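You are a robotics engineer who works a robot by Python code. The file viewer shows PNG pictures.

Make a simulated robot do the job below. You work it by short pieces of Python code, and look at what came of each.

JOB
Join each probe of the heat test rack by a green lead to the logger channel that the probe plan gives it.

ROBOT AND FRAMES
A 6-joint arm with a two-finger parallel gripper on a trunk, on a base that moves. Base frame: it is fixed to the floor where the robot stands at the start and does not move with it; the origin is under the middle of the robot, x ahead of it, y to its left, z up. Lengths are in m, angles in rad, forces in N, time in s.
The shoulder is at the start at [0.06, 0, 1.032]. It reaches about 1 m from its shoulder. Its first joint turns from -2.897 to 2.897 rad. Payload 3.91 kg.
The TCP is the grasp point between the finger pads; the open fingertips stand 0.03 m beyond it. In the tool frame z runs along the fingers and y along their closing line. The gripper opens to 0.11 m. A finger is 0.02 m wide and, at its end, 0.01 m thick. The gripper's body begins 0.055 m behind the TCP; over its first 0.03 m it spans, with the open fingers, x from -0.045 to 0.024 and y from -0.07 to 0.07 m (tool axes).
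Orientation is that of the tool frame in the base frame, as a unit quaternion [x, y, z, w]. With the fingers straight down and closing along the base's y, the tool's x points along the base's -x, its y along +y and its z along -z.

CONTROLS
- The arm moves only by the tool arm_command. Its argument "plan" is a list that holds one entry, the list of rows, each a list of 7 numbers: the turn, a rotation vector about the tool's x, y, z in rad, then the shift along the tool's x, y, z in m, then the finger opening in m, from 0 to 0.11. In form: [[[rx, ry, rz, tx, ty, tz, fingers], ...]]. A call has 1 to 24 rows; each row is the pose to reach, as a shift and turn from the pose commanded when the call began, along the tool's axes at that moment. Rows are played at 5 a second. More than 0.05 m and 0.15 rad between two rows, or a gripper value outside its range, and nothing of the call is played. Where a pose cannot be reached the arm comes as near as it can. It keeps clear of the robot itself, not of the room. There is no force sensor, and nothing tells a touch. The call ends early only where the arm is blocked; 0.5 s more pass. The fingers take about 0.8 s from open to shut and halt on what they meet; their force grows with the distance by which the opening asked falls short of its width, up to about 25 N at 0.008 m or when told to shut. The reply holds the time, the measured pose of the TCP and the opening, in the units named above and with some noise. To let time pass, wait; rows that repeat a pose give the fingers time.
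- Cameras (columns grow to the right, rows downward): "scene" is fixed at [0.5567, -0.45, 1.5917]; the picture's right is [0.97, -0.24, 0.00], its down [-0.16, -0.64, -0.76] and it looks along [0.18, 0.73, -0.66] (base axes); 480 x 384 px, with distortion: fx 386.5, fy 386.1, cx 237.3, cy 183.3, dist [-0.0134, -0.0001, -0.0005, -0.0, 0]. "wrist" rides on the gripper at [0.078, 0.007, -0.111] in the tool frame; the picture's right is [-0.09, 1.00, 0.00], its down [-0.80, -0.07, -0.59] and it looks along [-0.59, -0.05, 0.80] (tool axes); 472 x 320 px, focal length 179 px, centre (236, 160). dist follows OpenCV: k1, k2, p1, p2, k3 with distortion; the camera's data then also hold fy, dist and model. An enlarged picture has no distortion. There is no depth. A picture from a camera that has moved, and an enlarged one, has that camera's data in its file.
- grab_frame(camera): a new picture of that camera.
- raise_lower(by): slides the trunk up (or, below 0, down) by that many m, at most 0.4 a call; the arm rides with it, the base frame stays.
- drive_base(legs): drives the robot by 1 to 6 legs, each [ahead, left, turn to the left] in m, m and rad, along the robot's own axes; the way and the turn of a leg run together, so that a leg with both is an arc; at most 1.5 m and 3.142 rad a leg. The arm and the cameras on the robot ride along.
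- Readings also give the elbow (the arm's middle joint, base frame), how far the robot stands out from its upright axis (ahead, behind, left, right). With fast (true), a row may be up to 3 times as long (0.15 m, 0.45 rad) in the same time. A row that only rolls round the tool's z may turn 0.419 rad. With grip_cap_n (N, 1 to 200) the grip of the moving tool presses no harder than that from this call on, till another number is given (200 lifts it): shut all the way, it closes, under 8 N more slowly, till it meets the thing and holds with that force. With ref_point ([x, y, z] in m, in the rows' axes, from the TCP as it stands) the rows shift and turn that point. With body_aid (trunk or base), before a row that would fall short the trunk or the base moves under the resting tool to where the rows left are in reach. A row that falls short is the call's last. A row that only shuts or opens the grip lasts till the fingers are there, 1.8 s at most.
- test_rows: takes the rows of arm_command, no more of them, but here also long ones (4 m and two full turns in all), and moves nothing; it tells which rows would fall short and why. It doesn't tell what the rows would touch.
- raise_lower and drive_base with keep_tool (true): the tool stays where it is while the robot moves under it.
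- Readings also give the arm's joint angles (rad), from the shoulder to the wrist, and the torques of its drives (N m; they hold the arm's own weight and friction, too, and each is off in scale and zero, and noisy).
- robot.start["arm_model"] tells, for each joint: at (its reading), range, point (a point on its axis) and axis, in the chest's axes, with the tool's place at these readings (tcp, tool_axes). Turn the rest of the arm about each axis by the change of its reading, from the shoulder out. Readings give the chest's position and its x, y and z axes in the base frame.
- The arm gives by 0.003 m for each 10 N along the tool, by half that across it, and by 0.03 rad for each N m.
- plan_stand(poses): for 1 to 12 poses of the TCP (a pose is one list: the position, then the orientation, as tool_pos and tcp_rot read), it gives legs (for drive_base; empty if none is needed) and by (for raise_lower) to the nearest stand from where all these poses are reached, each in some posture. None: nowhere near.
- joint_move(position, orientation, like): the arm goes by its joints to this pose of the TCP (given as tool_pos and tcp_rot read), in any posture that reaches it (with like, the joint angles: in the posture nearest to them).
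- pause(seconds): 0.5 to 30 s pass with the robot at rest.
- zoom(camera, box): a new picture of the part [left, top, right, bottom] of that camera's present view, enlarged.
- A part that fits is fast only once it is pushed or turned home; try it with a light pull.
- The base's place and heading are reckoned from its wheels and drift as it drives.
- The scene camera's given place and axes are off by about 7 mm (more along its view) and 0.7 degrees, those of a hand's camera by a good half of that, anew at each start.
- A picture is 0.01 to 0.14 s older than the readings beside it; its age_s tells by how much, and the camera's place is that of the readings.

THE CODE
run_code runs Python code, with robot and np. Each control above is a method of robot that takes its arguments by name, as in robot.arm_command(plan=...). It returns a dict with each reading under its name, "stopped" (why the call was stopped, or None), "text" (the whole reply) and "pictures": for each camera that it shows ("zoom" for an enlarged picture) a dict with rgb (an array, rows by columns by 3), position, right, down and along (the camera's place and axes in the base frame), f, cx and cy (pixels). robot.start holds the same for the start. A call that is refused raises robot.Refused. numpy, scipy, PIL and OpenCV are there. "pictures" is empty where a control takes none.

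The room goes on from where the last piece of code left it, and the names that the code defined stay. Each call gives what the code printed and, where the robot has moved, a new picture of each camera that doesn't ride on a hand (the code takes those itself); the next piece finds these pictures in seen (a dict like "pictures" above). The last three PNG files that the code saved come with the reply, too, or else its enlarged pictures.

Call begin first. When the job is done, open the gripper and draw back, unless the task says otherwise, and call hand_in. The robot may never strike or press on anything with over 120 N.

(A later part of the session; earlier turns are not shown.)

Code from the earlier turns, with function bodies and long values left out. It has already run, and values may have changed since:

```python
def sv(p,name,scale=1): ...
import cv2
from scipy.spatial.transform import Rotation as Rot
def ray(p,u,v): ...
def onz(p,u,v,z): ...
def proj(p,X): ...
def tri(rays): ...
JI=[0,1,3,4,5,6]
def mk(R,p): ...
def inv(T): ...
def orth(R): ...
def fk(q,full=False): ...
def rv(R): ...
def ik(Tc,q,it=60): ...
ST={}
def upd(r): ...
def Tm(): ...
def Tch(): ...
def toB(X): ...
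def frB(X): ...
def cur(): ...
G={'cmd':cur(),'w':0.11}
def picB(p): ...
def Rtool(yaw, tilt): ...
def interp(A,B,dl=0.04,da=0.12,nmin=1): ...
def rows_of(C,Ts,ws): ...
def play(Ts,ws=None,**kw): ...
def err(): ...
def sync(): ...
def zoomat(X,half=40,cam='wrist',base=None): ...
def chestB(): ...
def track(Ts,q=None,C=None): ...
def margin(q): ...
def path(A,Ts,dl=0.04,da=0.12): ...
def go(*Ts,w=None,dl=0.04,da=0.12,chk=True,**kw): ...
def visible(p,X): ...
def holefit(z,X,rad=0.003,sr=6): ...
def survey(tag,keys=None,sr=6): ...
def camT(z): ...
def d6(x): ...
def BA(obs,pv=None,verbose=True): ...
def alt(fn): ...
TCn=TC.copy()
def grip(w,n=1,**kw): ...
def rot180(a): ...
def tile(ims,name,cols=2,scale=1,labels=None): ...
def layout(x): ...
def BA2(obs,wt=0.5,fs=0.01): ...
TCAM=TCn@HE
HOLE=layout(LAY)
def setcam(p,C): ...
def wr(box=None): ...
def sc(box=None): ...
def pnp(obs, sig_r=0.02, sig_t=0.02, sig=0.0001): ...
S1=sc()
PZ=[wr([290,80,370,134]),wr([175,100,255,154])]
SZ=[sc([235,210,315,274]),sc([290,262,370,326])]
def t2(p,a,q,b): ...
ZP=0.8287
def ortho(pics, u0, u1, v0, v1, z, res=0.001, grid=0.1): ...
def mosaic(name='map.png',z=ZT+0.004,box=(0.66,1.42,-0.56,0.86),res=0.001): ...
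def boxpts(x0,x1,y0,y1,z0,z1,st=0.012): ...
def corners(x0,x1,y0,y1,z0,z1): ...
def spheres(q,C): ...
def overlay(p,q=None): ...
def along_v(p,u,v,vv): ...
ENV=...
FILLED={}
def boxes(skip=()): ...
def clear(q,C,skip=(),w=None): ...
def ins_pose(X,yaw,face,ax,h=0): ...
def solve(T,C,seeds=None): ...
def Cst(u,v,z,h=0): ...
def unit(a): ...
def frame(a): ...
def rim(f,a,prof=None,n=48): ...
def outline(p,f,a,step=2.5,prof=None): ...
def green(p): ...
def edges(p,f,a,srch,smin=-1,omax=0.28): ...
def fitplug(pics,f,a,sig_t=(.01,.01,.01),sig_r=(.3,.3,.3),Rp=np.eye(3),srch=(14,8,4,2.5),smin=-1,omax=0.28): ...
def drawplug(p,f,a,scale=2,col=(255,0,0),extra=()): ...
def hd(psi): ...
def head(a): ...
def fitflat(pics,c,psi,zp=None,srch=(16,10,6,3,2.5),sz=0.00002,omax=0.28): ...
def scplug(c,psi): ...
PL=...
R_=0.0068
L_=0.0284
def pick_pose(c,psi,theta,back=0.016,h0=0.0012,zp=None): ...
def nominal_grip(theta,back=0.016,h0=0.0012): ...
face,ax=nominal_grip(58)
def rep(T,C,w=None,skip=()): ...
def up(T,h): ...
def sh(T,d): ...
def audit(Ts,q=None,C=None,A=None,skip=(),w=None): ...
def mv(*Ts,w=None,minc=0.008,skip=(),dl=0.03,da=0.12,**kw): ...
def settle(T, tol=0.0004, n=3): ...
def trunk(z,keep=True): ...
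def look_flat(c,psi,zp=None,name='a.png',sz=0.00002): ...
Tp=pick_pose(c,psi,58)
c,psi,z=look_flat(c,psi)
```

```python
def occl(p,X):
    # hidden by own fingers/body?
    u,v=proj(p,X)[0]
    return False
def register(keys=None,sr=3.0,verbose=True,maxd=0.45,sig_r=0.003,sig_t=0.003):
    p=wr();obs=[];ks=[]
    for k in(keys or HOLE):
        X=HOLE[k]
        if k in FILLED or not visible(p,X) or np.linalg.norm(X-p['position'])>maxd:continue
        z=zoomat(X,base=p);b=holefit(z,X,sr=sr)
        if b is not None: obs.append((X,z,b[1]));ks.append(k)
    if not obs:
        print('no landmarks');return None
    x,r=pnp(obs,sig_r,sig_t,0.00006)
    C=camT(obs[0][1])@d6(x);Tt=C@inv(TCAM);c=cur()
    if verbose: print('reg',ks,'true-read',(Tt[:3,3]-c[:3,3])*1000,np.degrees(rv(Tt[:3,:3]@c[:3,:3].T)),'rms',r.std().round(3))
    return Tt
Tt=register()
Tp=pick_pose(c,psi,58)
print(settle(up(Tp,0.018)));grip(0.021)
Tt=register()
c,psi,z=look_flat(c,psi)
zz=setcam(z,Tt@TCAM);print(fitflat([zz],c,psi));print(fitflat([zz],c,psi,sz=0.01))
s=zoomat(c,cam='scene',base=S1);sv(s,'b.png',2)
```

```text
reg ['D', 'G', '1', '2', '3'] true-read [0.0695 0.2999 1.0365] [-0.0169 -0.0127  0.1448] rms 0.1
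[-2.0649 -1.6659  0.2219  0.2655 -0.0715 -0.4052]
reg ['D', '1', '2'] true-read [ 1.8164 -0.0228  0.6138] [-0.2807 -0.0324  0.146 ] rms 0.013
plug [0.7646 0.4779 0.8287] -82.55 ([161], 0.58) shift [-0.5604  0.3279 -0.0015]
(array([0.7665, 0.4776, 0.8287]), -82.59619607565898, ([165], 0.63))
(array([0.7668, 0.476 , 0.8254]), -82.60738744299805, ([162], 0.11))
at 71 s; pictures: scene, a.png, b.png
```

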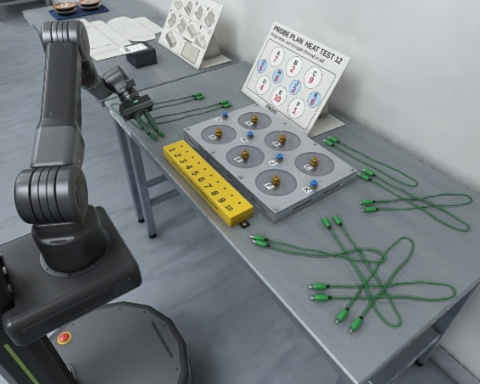

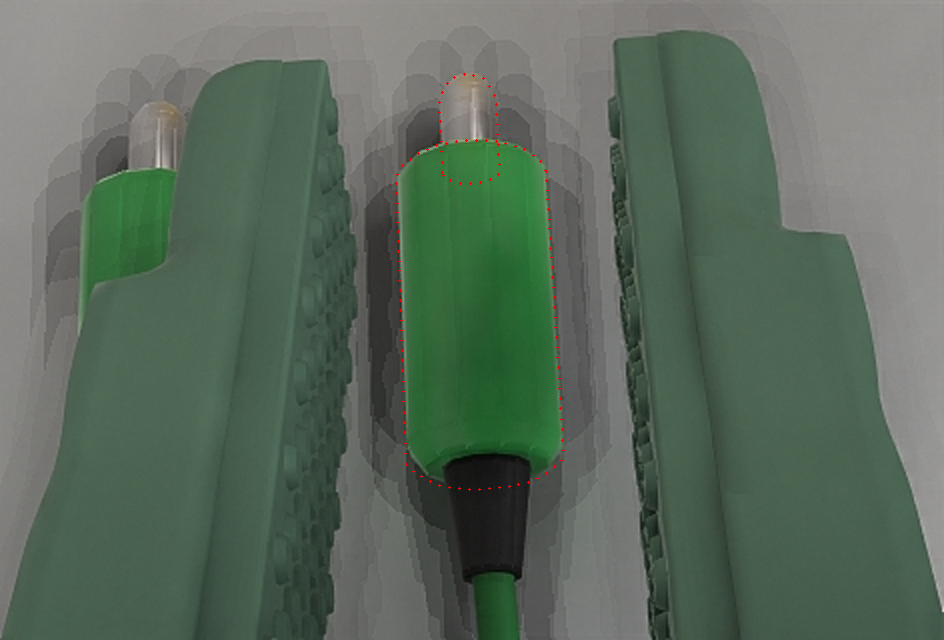

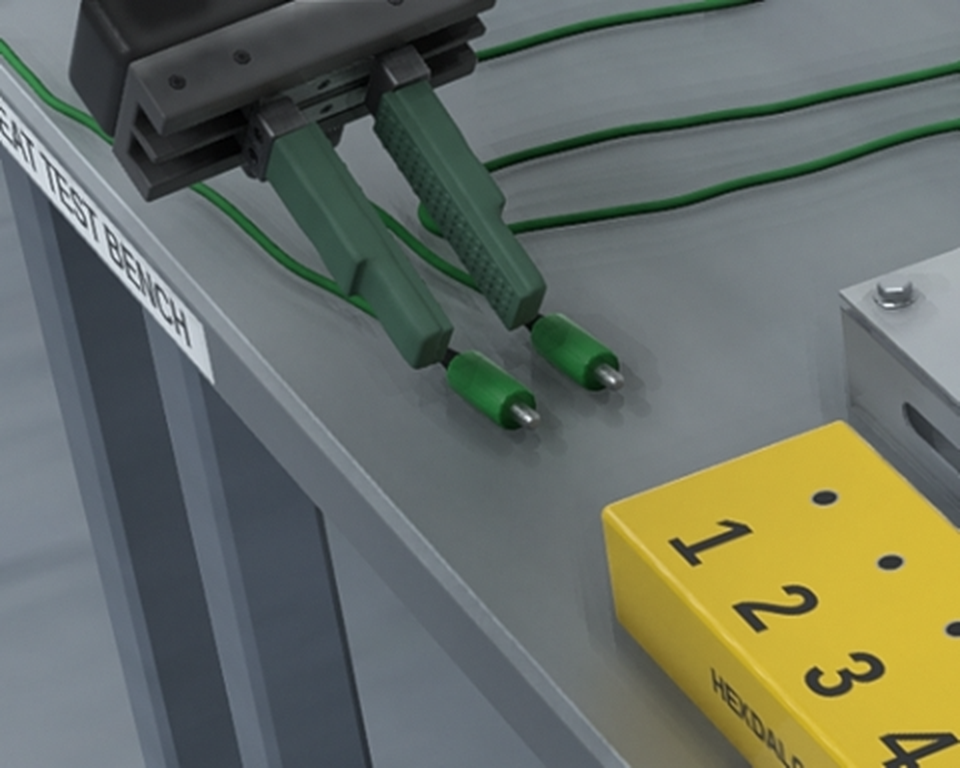

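```python
go(up(G['cmd'],0.03))
def probe(tag):
    Tt=register(verbose=False,sig_r=0.001);C=G['cmd'];c=cur();pc=picB(robot.grab_frame(camera='wrist')['pictures']['wrist'])
    print(tag,'true-cmd',((Tt[:3,3]-C[:3,3])*1000).round(2),'read-cmd',((c[:3,3]-C[:3,3])*1000).round(2),'cam-cmd',(((camT(pc)@inv(TCn))[:3,3]-C[:3,3])*1000).round(2),'rot',np.degrees(rv(Tt[:3,:3]@C[:3,:3].T)).round(2),ST['time_s'])
probe('start')
upd(robot.pause(seconds=1));probe('pause')
play([G['cmd']]);probe('zero')
for d in([1,0,0],[1,0,0],[1,0,0],[-1,0,0],[-1,0,0],[-1,0,0],[0,1,0],[0,1,0],[0,-1,0],[0,-1,0],[0,0,-1],[0,0,-1],[0,0,1],[0,0,1],[10,0,0],[-10,0,0]):
    play([sh(G['cmd'],np.array(d)/1000)]);probe(str(d))
sv(wr(),'a.png')
```

```text
start true-cmd [-1.81 -0.11  2.36] read-cmd [-1.63  0.95  1.12] cam-cmd [-2.25  0.09  3.59] rot [ 0.32 -0.04 -0.12] 71.8
pause true-cmd [-1.57 -0.44  2.29] read-cmd [-1.58  0.5   1.32] cam-cmd [-2.16 -0.4   3.75] rot [ 0.22 -0.04 -0.17] 72.8
zero true-cmd [-1.66 -0.44  2.35] read-cmd [-1.58  0.5   1.32] cam-cmd [-2.17 -0.41  3.75] rot [ 0.22 -0.03 -0.15] 73.0
[1, 0, 0] true-cmd [-2.41 -0.18  1.66] read-cmd [-3.25 -1.6   0.62] cam-cmd [-2.97  0.06  1.23] rot [ 0.23  0.   -0.18] 73.5
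[1, 0, 0] true-cmd [-1.32 -0.1   0.71] read-cmd [-2.24  0.11  1.32] cam-cmd [-1.93  0.36  1.64] rot [ 0.21 -0.04 -0.19] 74.1
[1, 0, 0] true-cmd [-1.23 -0.59  0.98] read-cmd [-1.37 -0.9  -1.18] cam-cmd [-1.2  -1.78  0.65] rot [ 0.19 -0.02 -0.22] 74.5
[-1, 0, 0] true-cmd [-1.6  -0.94  0.25] read-cmd [-2.99 -0.78 -0.68] cam-cmd [-2.21 -0.82 -0.38] rot [ 0.25  0.   -0.15] 74.9
[-1, 0, 0] true-cmd [-1.84 -0.95  0.49] read-cmd [-0.85 -1.74 -0.58] cam-cmd [-2.93 -2.99  0.52] rot [ 0.24  0.02 -0.18] 75.3
[-1, 0, 0] true-cmd [-2.26 -1.12  0.78] read-cmd [-1.59 -0.67 -1.28] cam-cmd [-3.54  0.39  0.15] rot [ 0.29  0.02 -0.15] 75.8
[0, 1, 0] true-cmd [-1.59 -1.05 -0.37] read-cmd [-1.69 -0.78 -0.58] cam-cmd [-1.51 -0.63 -0.24] rot [ 0.22 -0.03 -0.2 ] 76.3
[0, 1, 0] true-cmd [-2.35 -1.33  0.33] read-cmd [-2.95 -0.57 -1.18] cam-cmd [-3.34 -1.05  0.13] rot [ 0.31  0.03 -0.16] 76.9
[0, -1, 0] true-cmd [-2.29 -0.24  0.53] read-cmd [-2.82  0.49 -1.08] cam-cmd [-3.22  0.02  0.22] rot [ 0.31  0.03 -0.16] 77.2
[0, -1, 0] true-cmd [-2.37 -1.53  0.49] read-cmd [-2.25 -1.6  -1.28] cam-cmd [-3.14 -1.83  0.18] rot [ 0.29  0.01 -0.17] 77.7
[0, 0, -1] true-cmd [-2.37 -1.4   0.01] read-cmd [-2.2  -2.04 -1.18] cam-cmd [-1.93 -0.87 -1.88] rot [ 0.23 -0.05 -0.14] 78.3
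[0, 0, -1] true-cmd [-1.31 -1.7   0.42] read-cmd [-2.44 -1.53 -1.08] cam-cmd [-2.44 -2.18  0.88] rot [ 0.28  0.02 -0.19] 78.6
[0, 0, 1] true-cmd [-1.25 -1.65 -0.56] read-cmd [-2.53 -1.49 -2.08] cam-cmd [-2.52 -2.13 -0.03] rot [ 0.28  0.02 -0.18] 78.9
[0, 0, 1] true-cmd [-2.04 -1.07 -0.64] read-cmd [-2.11 -0.05 -1.38] cam-cmd [-3.15 -0.72 -0.17] rot [ 0.25 -0.04 -0.15] 79.3
[10, 0, 0] true-cmd [-1.41 -0.99  0.92] read-cmd [-1.5  -1.63  0.72] cam-cmd [-2.42 -0.32  1.24] rot [ 0.21  0.   -0.13] 80.0
[-10, 0, 0] true-cmd [-2.65 -1.35  0.33] read-cmd [-4.02 -1.48 -0.38] cam-cmd [-2.99 -1.63  0.32] rot [ 0.24 -0.   -0.16] 80.5
at 81 s; pictures: scene, a.png
```

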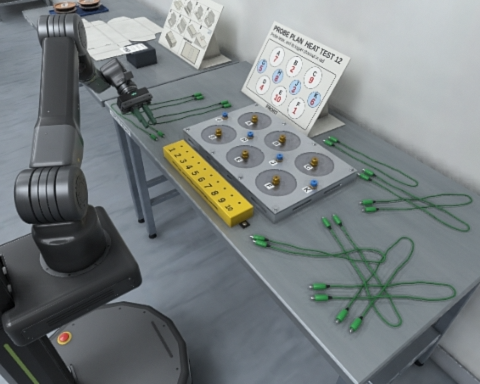

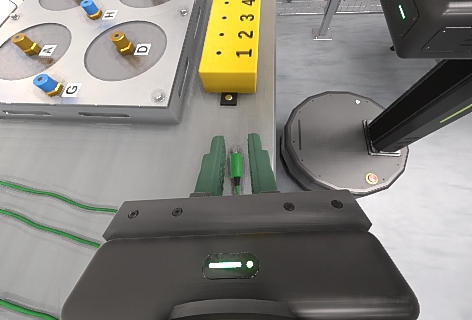

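```python
Tt=register(sig_r=0.001)
z=setcam(zoomat(c),Tt@TCAM);s=zoomat(c,cam='scene',base=S1)
for R in(0.0066,0.0067,0.0068):
    PROF=[(0.0,R-0.0006),(-0.0006,R),(-L_+0.001,R),(-L_,R-0.0012)]
    f,a,qq=fitplug([z,s],c+0.015*hd(psi),hd(psi),srch=(20,10,5,3,2.5));print(R,f,a,qq)
tile([drawplug(z,f,a),drawplug(s,f,a)],'a.png',cols=1)
print(ST['chest position'],ST['trunk travel left (down, up)'])
```

```text
reg ['D', 'G', '1', '2', '3'] true-read [1.3699 0.151  0.7299] [ 0.0226  0.0906 -0.0515] rms 0.098
0.0066 [0.7683 0.4623 0.8278] [ 0.1298 -0.9914  0.0181] ([142, 45], 0.43)
0.0067 [0.7684 0.4623 0.8276] [ 0.129  -0.9916  0.0123] ([142, 45], 0.24)
0.0068 [0.7684 0.4623 0.8274] [ 0.1295 -0.9916  0.0073] ([143, 46], 0.14)
[0.2693, 0.2111, 1.032] [-0.447, 0.093]
at 81 s; pictures: a.png
```

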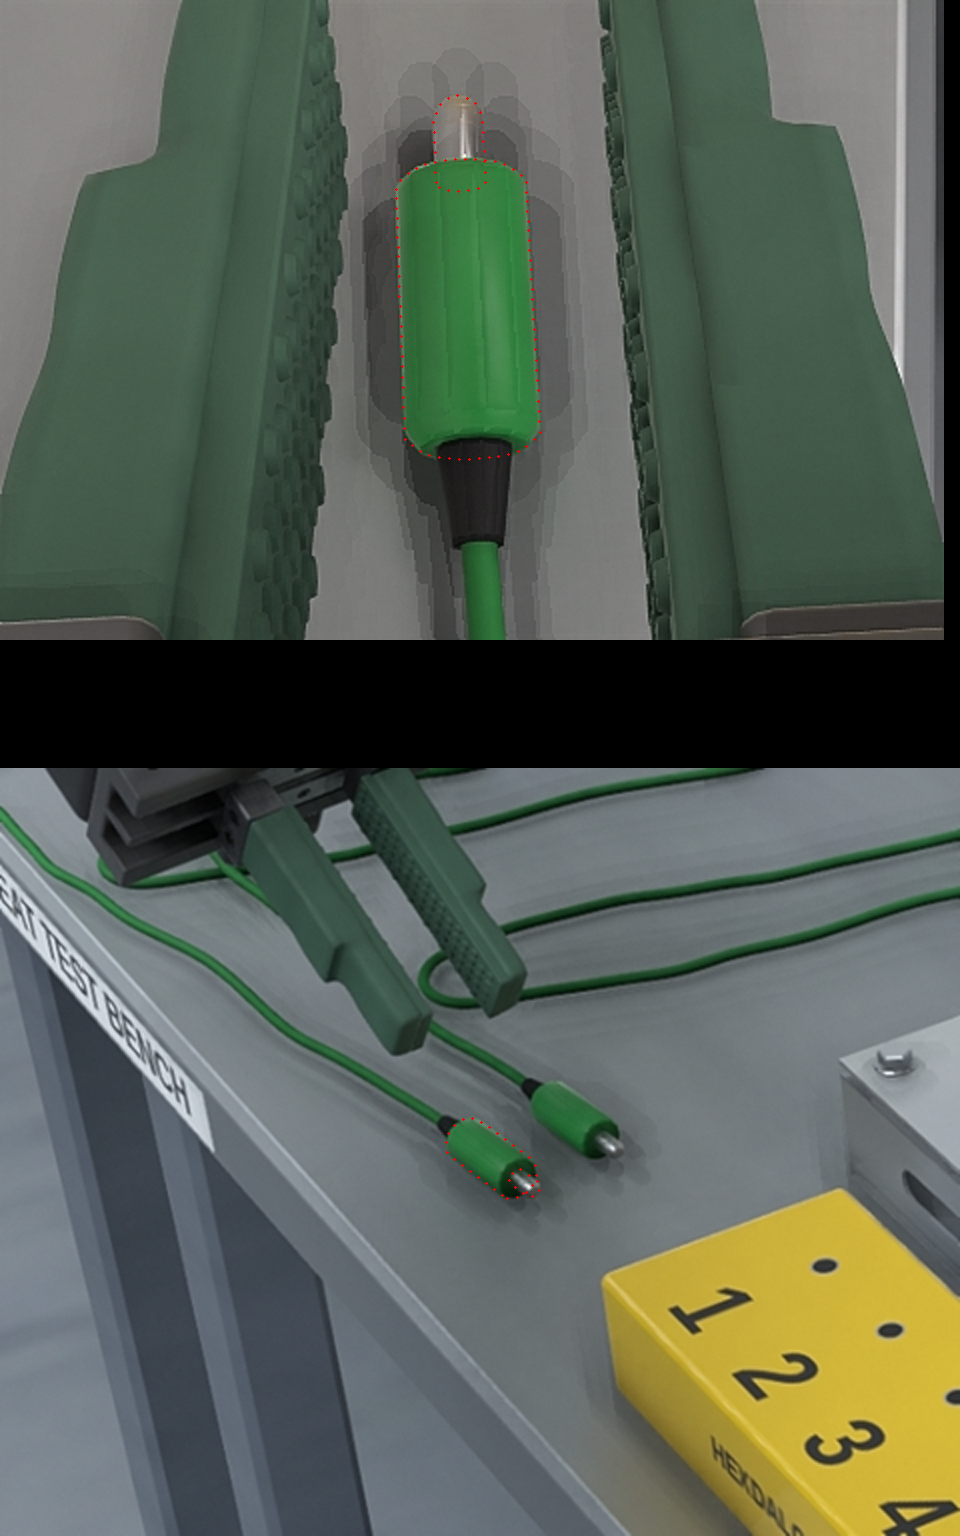

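```python
ZP=0.8276;ZT=ZP-R_;ENV['table']=(0.72,1.42,-0.5,2.2,0.74,ZT)
def blend(Tt,g=0.75):
    C=G['cmd'];G['cmd']=mk(Rot.from_rotvec(g*rv(Tt[:3,:3]@C[:3,:3].T)).as_matrix()@C[:3,:3],C[:3,3]+g*(Tt[:3,3]-C[:3,3]))
blend(Tt)
c=f-0.015*a;psi=head(a);Tp=pick_pose(c,psi,58)
go(up(Tp,0.02),Tp,dl=0.012);print(err())
Tt=register(sig_r=0.001);print('true-aim',(Tt[:3,3]-Tp[:3,3])*1000)
ZB=[196,108,276,162]
z0=setcam(wr(ZB),Tt@TCAM)
f0,a0,qq=fitplug([z0],c+0.015*hd(psi),hd(psi),(.005,.005,.0003),(1e-3,1e-3,.2));print(f0,a0,qq,'in tool',(inv(Tt)@np.r_[f0,1])[:3],Tt[:3,:3].T@a0)
grip(0.0);print(ST['width'],err())
z1=setcam(wr(ZB),TCAM)
face,ax=nominal_grip(58);print(face,ax)
f1,a1,qq=fitplug([z1],face,ax,(.002,.002,.002),(.05,.05,.05));print(f1,a1,qq)
tile([drawplug(z0,f0,a0),drawplug(z1,f1,a1)],'a.png',cols=1)
sv(zoomat(c,cam='scene',base=S1),'b.png',2)
```

```text
[ 0.2452 -0.0534 -1.3781 -0.2479 -0.4101 -0.1612]
reg ['1'] true-read [-0.4299 -0.4222  1.5665] [ 0.1079 -0.0128  0.159 ] rms 0.0
true-aim [-0.1847 -0.4756  0.1884]
[0.7685 0.4609 0.8259] [ 0.1307 -0.9914 -0.0001] ([171], 0.31) in tool [ 0.002  -0.      0.0424] [ 0.527  -0.0013  0.8499]
0.0124 [ 0.3737  0.0057 -1.3781 -0.361  -0.4292 -0.0467]
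[ 0.0032 -0.      0.0406] [ 0.5299 -0.      0.848 ]
[ 0.003  -0.0002  0.0421] [0.6144 0.009  0.7889] ([169], 0.32)
at 83 s; pictures: scene, a.png, b.png
```

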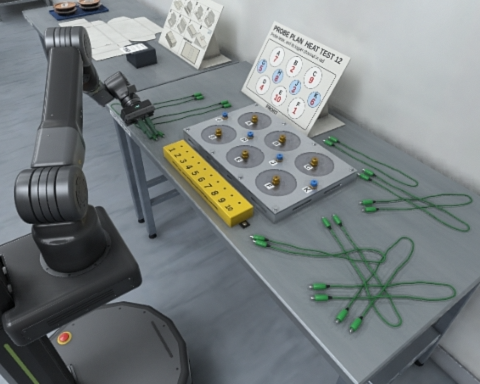

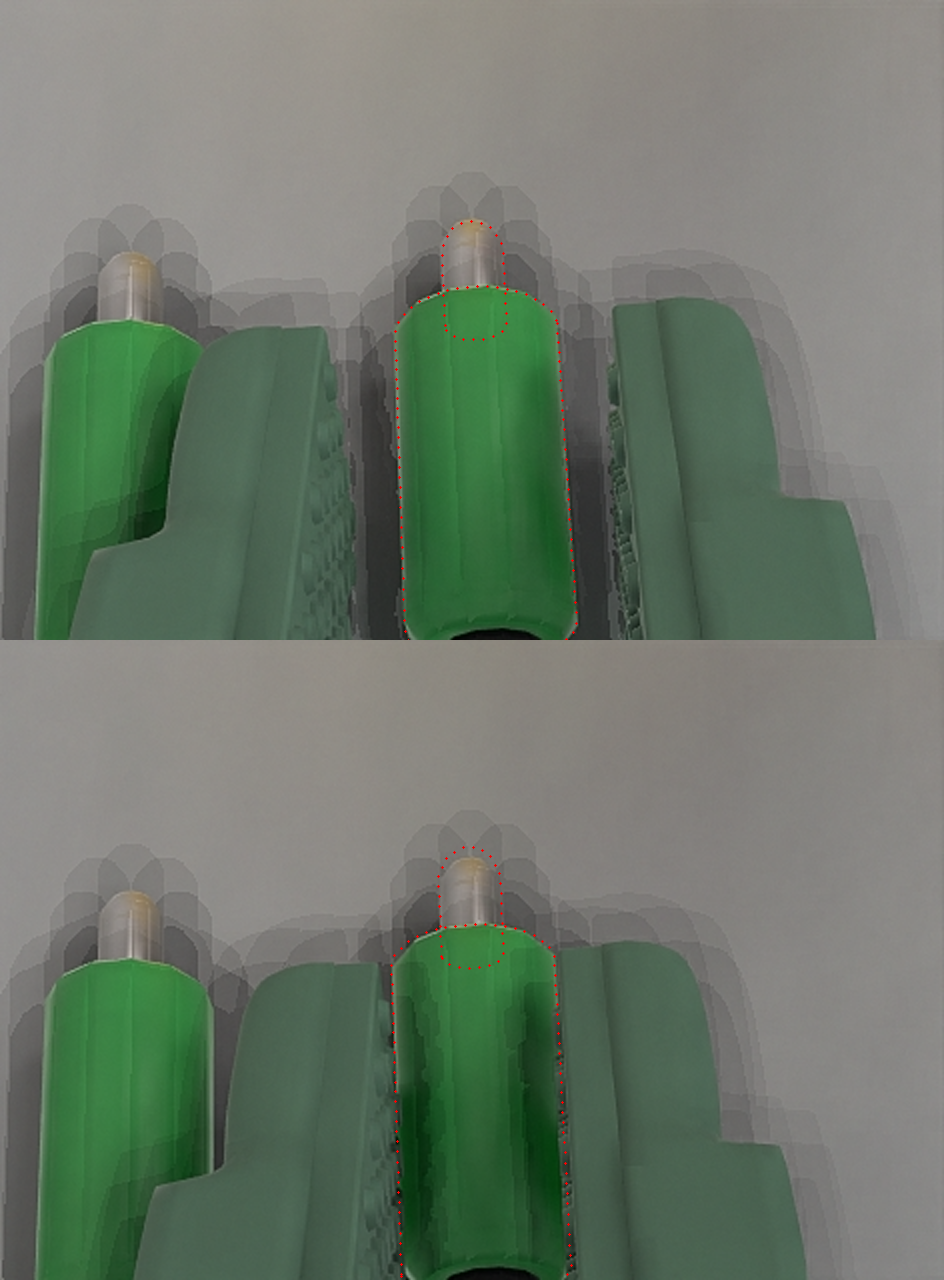

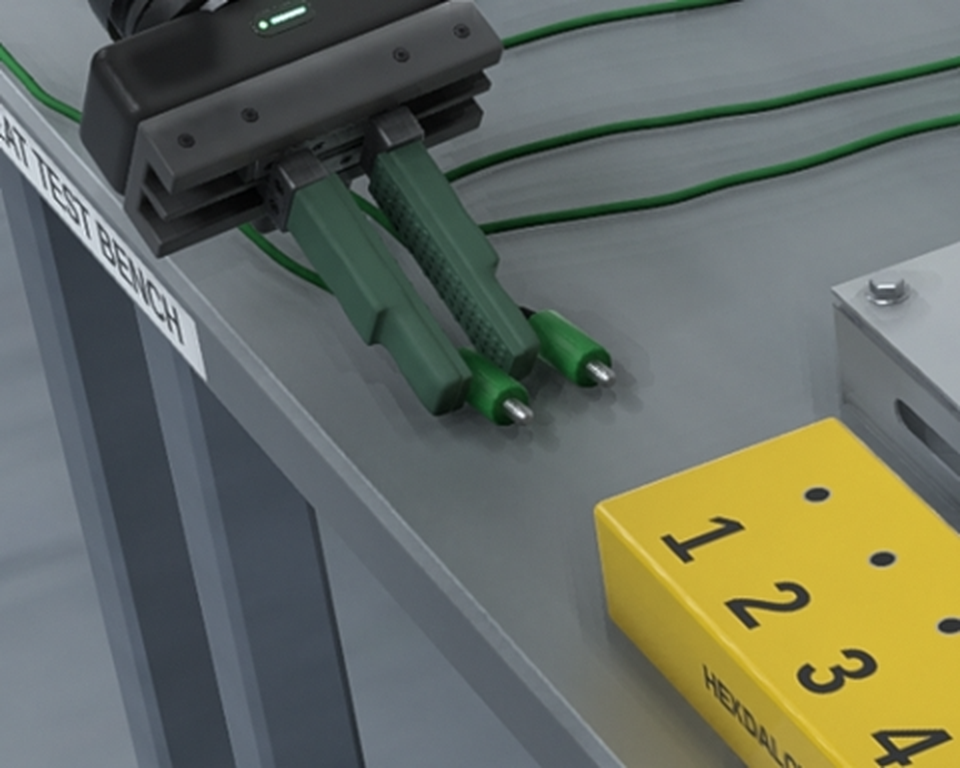

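```python
ZB=[196,112,276,166]
GR={'f':np.array([0.0026,0,0.0415]),'a':unit([0.53,0,0.848])}
def at(X,yaw,tilt):
    R=Rtool(yaw,tilt);return mk(R,np.array(X,float)-R@GR['f'])
def hov(k,yaw,h): return ins_pose(HOLE[k],yaw,GR['f'],GR['a'],h)
mv(up(G['cmd'],0.04),dl=0.015)
mv(at([0.80,0.44,0.93],psi+180,-20),at([0.81,0.41,0.94],45,0),dl=0.02)
trunk(0.89)
print(ST['text'])
print(audit([at([0.81,0.33,0.93],0,15),hov('4',0,0.05),hov('4',0,0.016)]))
sv(sc([90,60,290,220]),'a.png',2)
```

```text
time_s: 90.2
tool_pos: [0.618, 0.6671, 0.9808]
tcp_rot: [-0.54, 0.842, -0.002, 0.002]
width: 0.0124
joint angles: [-0.756, 0.522, 0.0, 1.194, -0.005, 1.422, -0.031]
joint torques: [-0.34, -18.06, -0.18, -6.31, -1.15, 0.11, 0.47]
elbow: [0.401, 0.3794, 1.289]
trunk travel left (down, up): [-0.305, 0.235]
robot x, y, heading: [0.267, 0.2079, 0.35]
stands out: [0.541, 0.28, 0.408, 0.28]
chest position: [0.2698, 0.2092, 0.8906]
chest axes: [[0.9388, 0.3444, -0.0008], [-0.3445, 0.9388, -0.0011], [0.0004, 0.0013, 1.0]]
{'ok': True, 'clear': (0.0871, 'logger', 'hand'), 'j6': 0.49, 'margin': 0.6, 'q': array([-0.56,  0.2 ,  2.06, -0.64,  0.49,  1.07]), 'Q': array([-0.5602,  0.1951,  0.    ,  2.0566, -0.6399,  0.4873,  1.069 ])}
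at 90 s; pictures: scene, a.png
```

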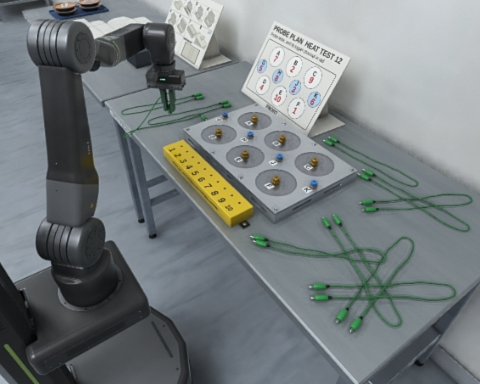

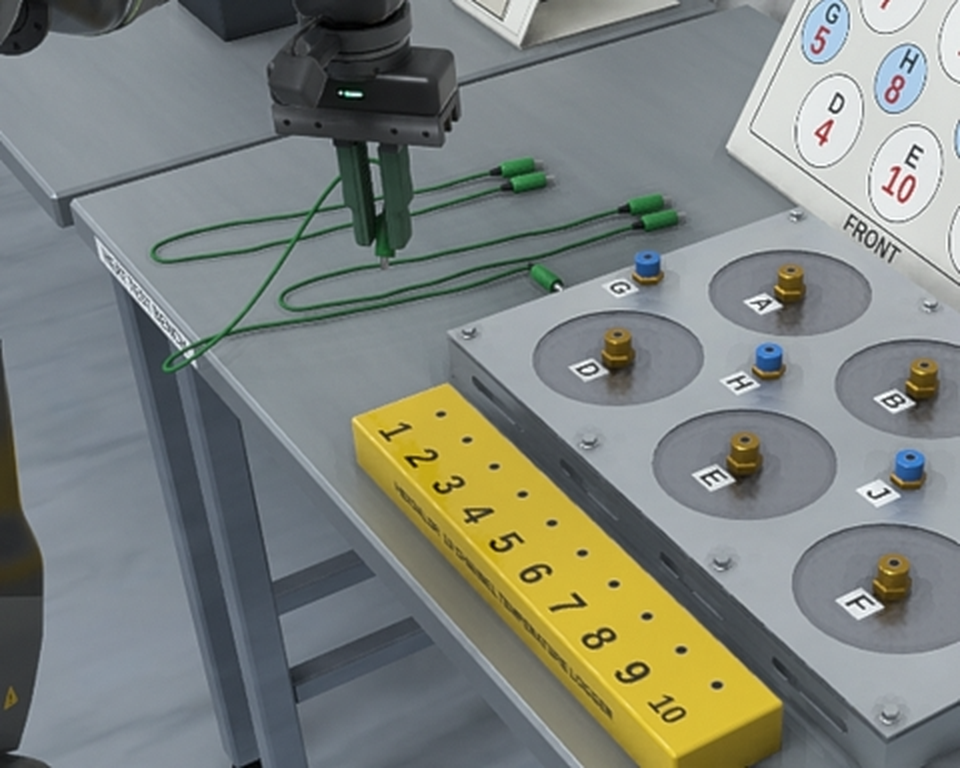

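```python
mv(at([0.81,0.33,0.93],0,15),hov('4',0,0.05),hov('4',0,0.017),dl=0.02)
upd(robot.pause(seconds=0.5))
Tt=register(sig_r=0.002)
z=setcam(wr(ZB),Tt@TCAM);s=zoomat(HOLE['4']+[0,0,0.02],cam='scene',base=S1)
f0=Tt[:3,:3]@GR['f']+Tt[:3,3];a0=Tt[:3,:3]@GR['a']
f,a,qq=fitplug([z,s],f0,a0,(.002,.002,.002),(.02,.02,.02));print('prior',(f0-HOLE['4'])*1000,a0,'fit',(f-HOLE['4'])*1000,a,qq)
tile([drawplug(z,f,a,extra=[HOLE['4']]),drawplug(s,f,a,extra=[HOLE['4']])],'a.png',cols=1)
sv(wr(),'b.png',2)
```

```text
reg ['1', '2', '3', '4', '5', '6', '7', '8', '9', '10'] true-read [-0.3209 -0.4456  0.3754] [-0.0613 -0.0327 -0.0693] rms 0.022
prior [-2.1187 -0.6142 17.9669] [ 0.0004  0.0014 -1.    ] fit [10.2339 -1.222  10.9005] [ 0.0117  0.0148 -0.9998] ([162, 5], 0.53)
at 95 s; pictures: scene, a.png, b.png
```

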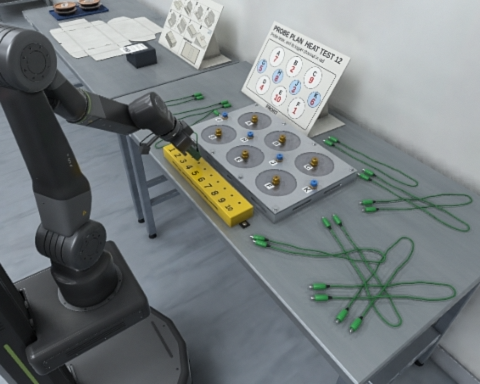

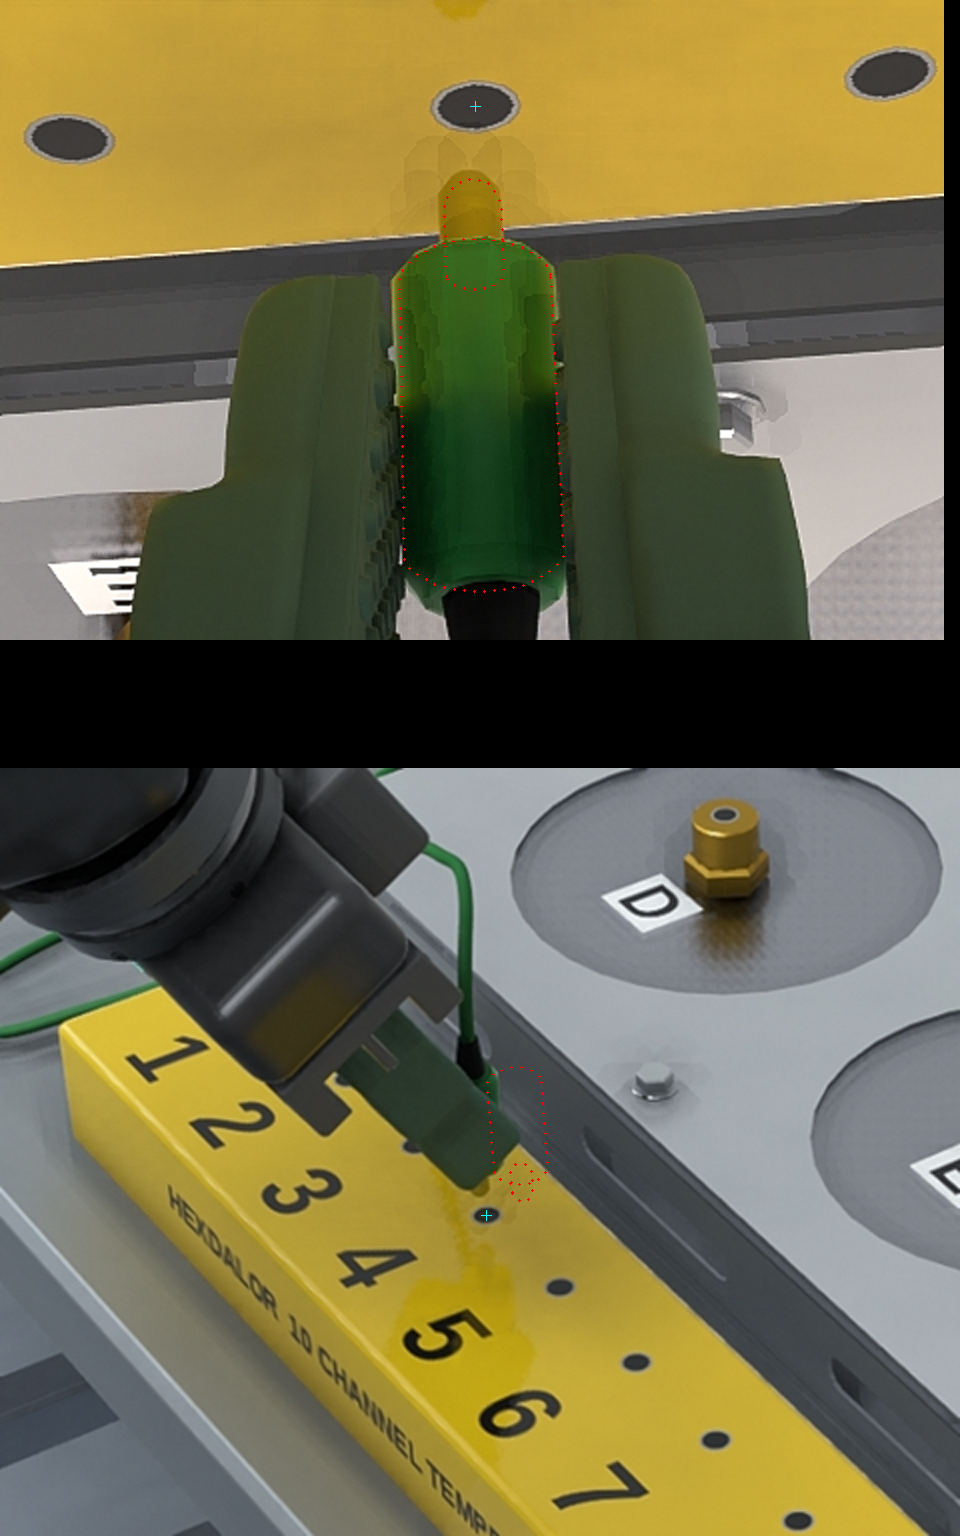

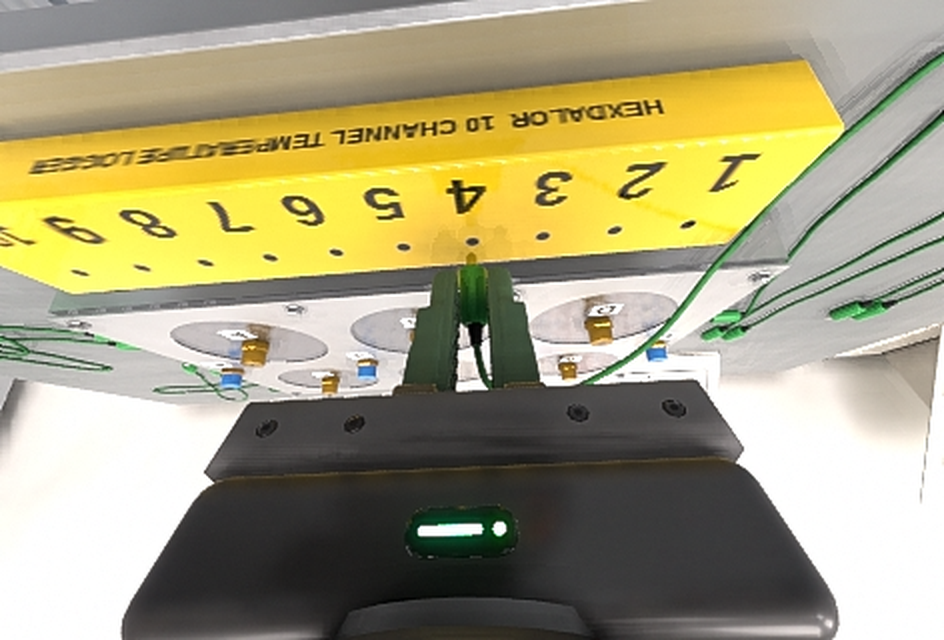

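```python
def drawplug(p,f,a,scale=2,col=(255,0,0),extra=(),step=10):
    im=cv2.resize(p['rgb'],None,fx=scale,fy=scale,interpolation=cv2.INTER_CUBIC)
    for prof in(None,[(0.0,0.0026),(0.0072,0.0026),(0.0088,0.0019),(0.0098,0.0004)],[(-L_,0.0038),(-L_-0.0098,0.0025)]):
        X,N,s=outline(p,f,a,step/scale,prof)
        for uv in proj(p,X):cv2.circle(im,tuple(int(round(v)) for v in(uv+.5)*scale-.5),1,col,-1)
    for X in extra: cv2.drawMarker(im,tuple(int(round(v)) for v in(proj(p,X)[0]+.5)*scale-.5),(0,255,255),0,11,1)
    return im
def crop(p,X,hw,hh):
    u,v=proj(p,X)[0];h,w=p['rgb'].shape[:2];x0=int(np.clip(u-hw,0,w-2*hw));y0=int(np.clip(v-hh,0,h-2*hh))
    q={k:p[k] for k in p if k not in('gr','gn')};q['rgb']=np.ascontiguousarray(p['rgb'][y0:y0+2*hh,x0:x0+2*hw]);q['cx']=p['cx']-x0;q['cy']=p['cy']-y0;return q
tile([drawplug(crop(z,f0-0.008*a0,100,160),f0,a0,extra=[HOLE['4']]),drawplug(crop(s,f0-0.01*a0,40,64),f0,a0,5,extra=[HOLE['4']],step=14)],'a.png',cols=2,scale=1.3)
```

```text
at 95 s; pictures: a.png
```

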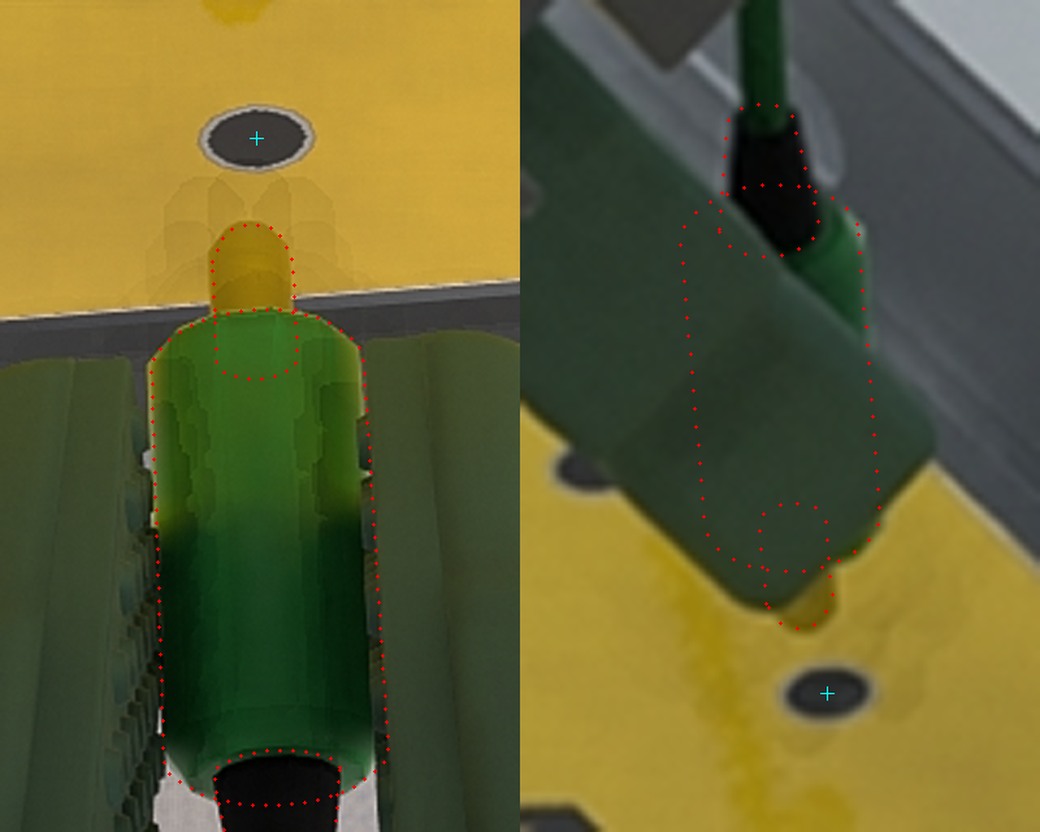

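```python
def state(k,name='a.png',reg=True):
    Tt=register(sig_r=0.002,verbose=False) if reg else None
    if Tt is None: Tt=cur()
    f0=Tt[:3,:3]@GR['f']+Tt[:3,3];a0=Tt[:3,:3]@GR['a'];fc=G['cmd'][:3,:3]@GR['f']+G['cmd'][:3,3]
    print('face-hole',((f0-HOLE[k])*1000).round(2),'cmd',((fc-HOLE[k])*1000).round(2),'axis',a0.round(3),'w',ST['width'],'tq',ST['joint torques'])
    z=setcam(wr(ZB),Tt@TCAM);s=zoomat(HOLE[k]+[0,0,0.02],cam='scene',base=S1)
    ims=[drawplug(crop(z,f0-0.008*a0,100,160),f0,a0,extra=[HOLE[k]]),drawplug(crop(s,f0-0.01*a0,40,64),f0,a0,5,extra=[HOLE[k]],step=14)]
    if name: tile(ims,name,cols=2)
    return Tt,ims
blend(Tt,0.85)
go(hov('4',0,0.0125),dl=0.01)
Tt,i1=state('4',None);blend(Tt,0.5)
go(hov('4',0,0.005),dl=0.003)
Tt,i2=state('4',None)
tile(i1+i2,'a.png',cols=4)
```

```text
face-hole [ 0.48  0.35 12.2 ] cmd [ 0.   0.  12.5] axis [ 0.002  0.001 -1.   ] w 0.0124 tq [0.47, -8.37, -0.28, -4.81, -0.9, -0.16, 0.4]
face-hole [-0.31  0.27  6.44] cmd [0. 0. 5.] axis [ 0.006 -0.001 -1.   ] w 0.0124 tq [-1.12, -6.44, -0.3, -3.14, -0.41, -0.29, 0.38]
at 96 s; pictures: scene, a.png
```

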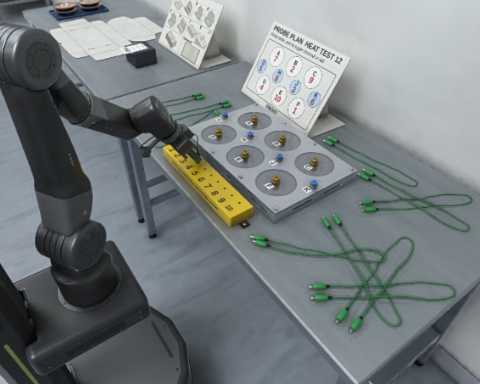

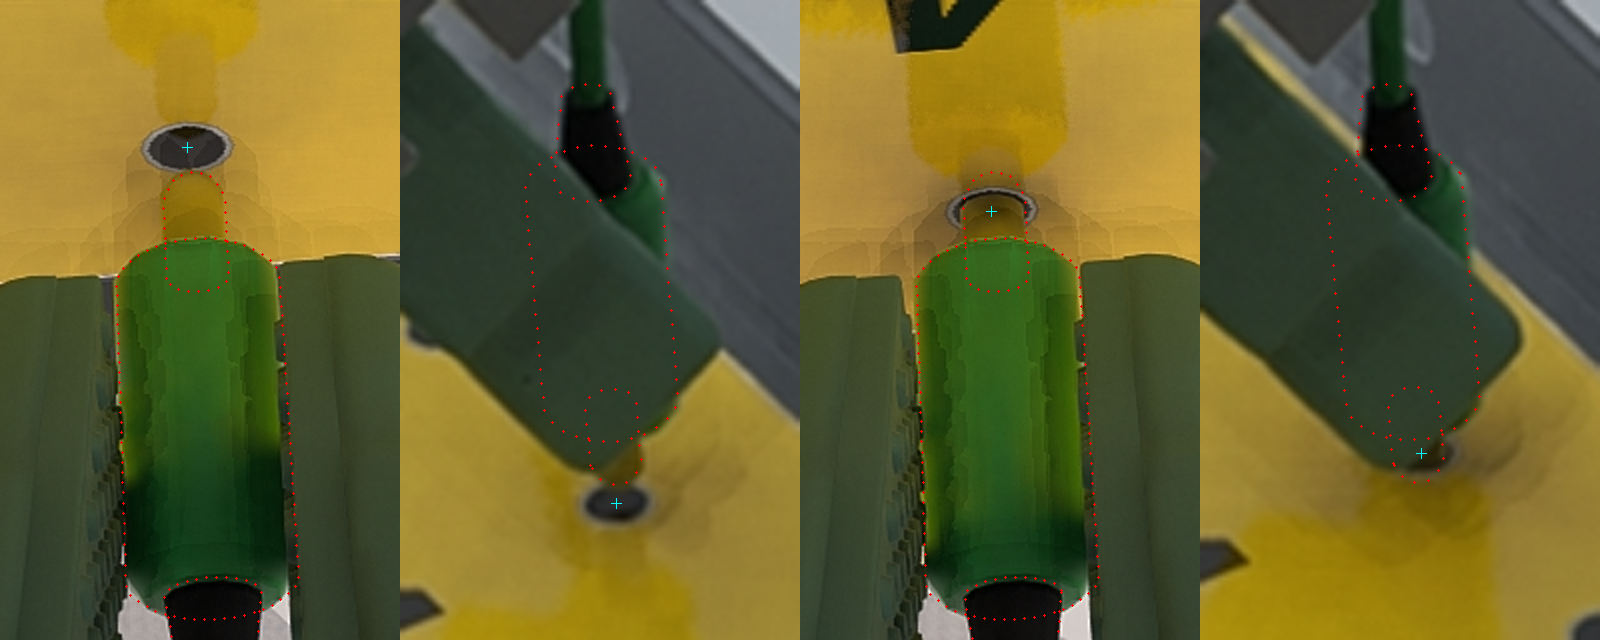

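```python
ims=[]
for h in(0.002,-0.001,-0.003):
    go(hov('4',0,h),dl=0.002)
    Tt,i=state('4',None);ims.append(i[0])
tile(ims,'a.png',cols=3)
```

```text
face-hole [-0.31  0.25  4.7 ] cmd [0. 0. 2.] axis [ 0.007 -0.    -1.   ] w 0.0124 tq [-0.42, -4.89, 0.04, -1.79, -0.16, -0.07, 0.4]
face-hole [-0.29  0.23  1.38] cmd [ 0.  0. -1.] axis [ 0.008  0.    -1.   ] w 0.0124 tq [-0.15, -4.92, -0.28, -2.11, -0.14, -0.04, 0.45]
face-hole [-0.3   0.22  0.07] cmd [ 0.  0. -3.] axis [ 0.007 -0.001 -1.   ] w 0.0124 tq [-1.16, -4.39, -0.4, -1.66, -0.2, -0.01, 0.5]
at 98 s; pictures: scene, a.png
```

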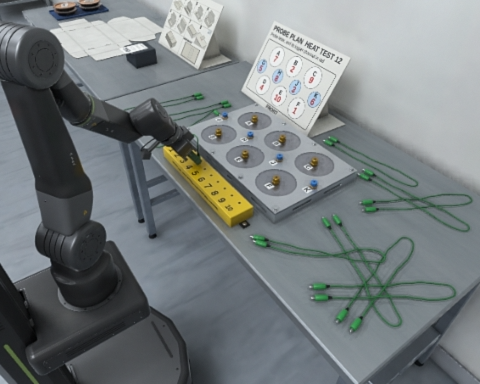

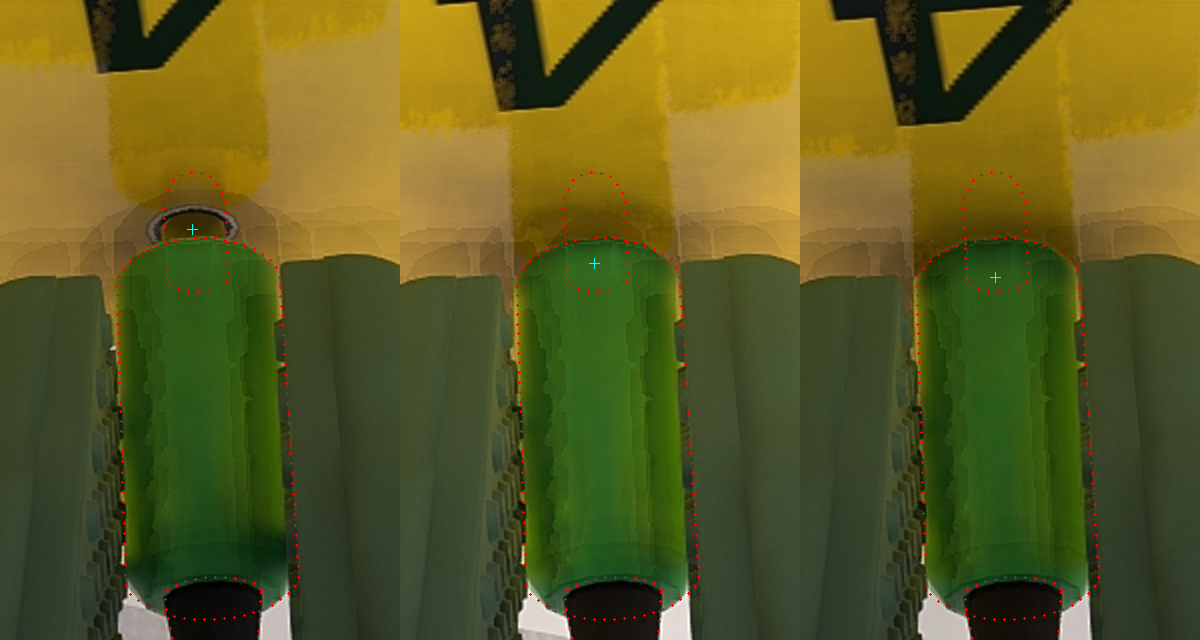

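```python
ims=[]
for h in(-0.0055,-0.001,0.0010,-0.0045):
    go(hov('4',0,h),dl=0.002)
    Tt,i=state('4',None);ims.append(i[0])
tile(ims,'a.png',cols=4)
```

```text
face-hole [-0.29  0.22  0.06] cmd [ 0.   0.  -5.5] axis [ 0.008 -0.001 -1.   ] w 0.0124 tq [0.5, -2.45, -0.24, -0.99, -0.14, 0.33, 0.5]
face-hole [-0.25  0.19  0.06] cmd [ 0.  0. -1.] axis [ 0.001  0.002 -1.   ] w 0.0124 tq [0.94, -7.19, -0.42, -3.4, -0.89, 0.39, 0.49]
face-hole [-0.24  0.19  0.08] cmd [0. 0. 1.] axis [-0.006  0.001 -1.   ] w 0.0124 tq [0.08, -10.17, -0.06, -5.79, -1.37, -0.09, 0.53]
face-hole [-0.26  0.19  0.06] cmd [ 0.   0.  -4.5] axis [ 0.004  0.001 -1.   ] w 0.0124 tq [0.8, -2.65, -0.24, -0.95, 0.0, 0.23, 0.37]
at 101 s; pictures: scene, a.png
```

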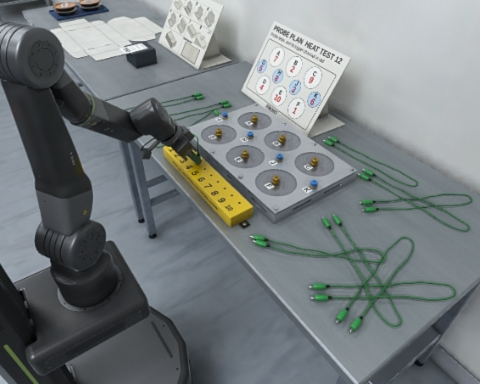

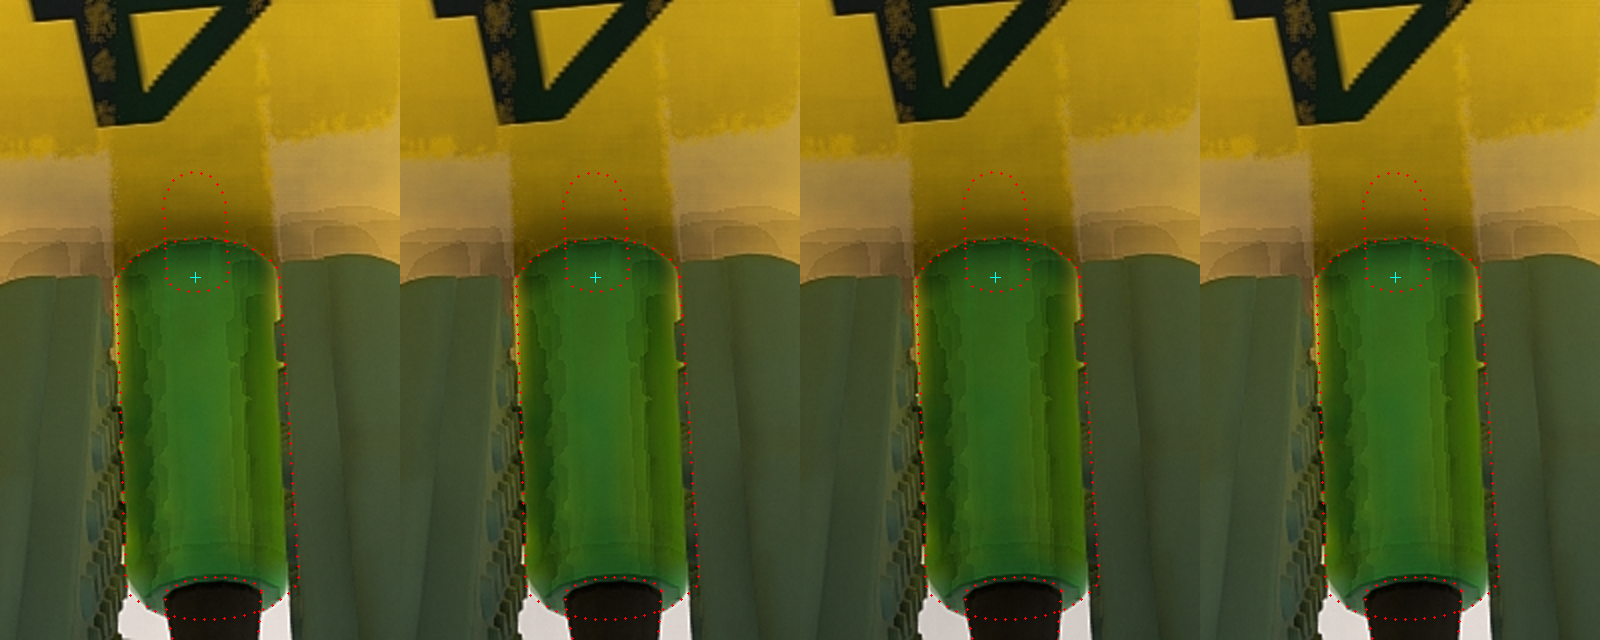

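```python
def back(T,d): return sh(T,-d*T[:3,2])
def release(k,yaw,w=0.022):
    go(hov(k,yaw,-0.0005),dl=0.002);grip(w);FILLED[k]=True
    go(back(G['cmd'],0.04),dl=0.012)
release('4',0)
T=G['cmd']
mv(sh(T,[-0.04,0,0.02]),dl=0.02)
sv(wr(),'b.png',2)
mv(mk(Rtool(0,10),[0.70,0.25,1.05]),mk(Rtool(10,0),[0.72,0.35,1.15]))
trunk(1.03)
sv(sc([90,60,290,220]),'a.png',2)
sv(wr(),'c.png',2)
```

```text
at 110 s; pictures: scene, b.png, a.png, c.png
```

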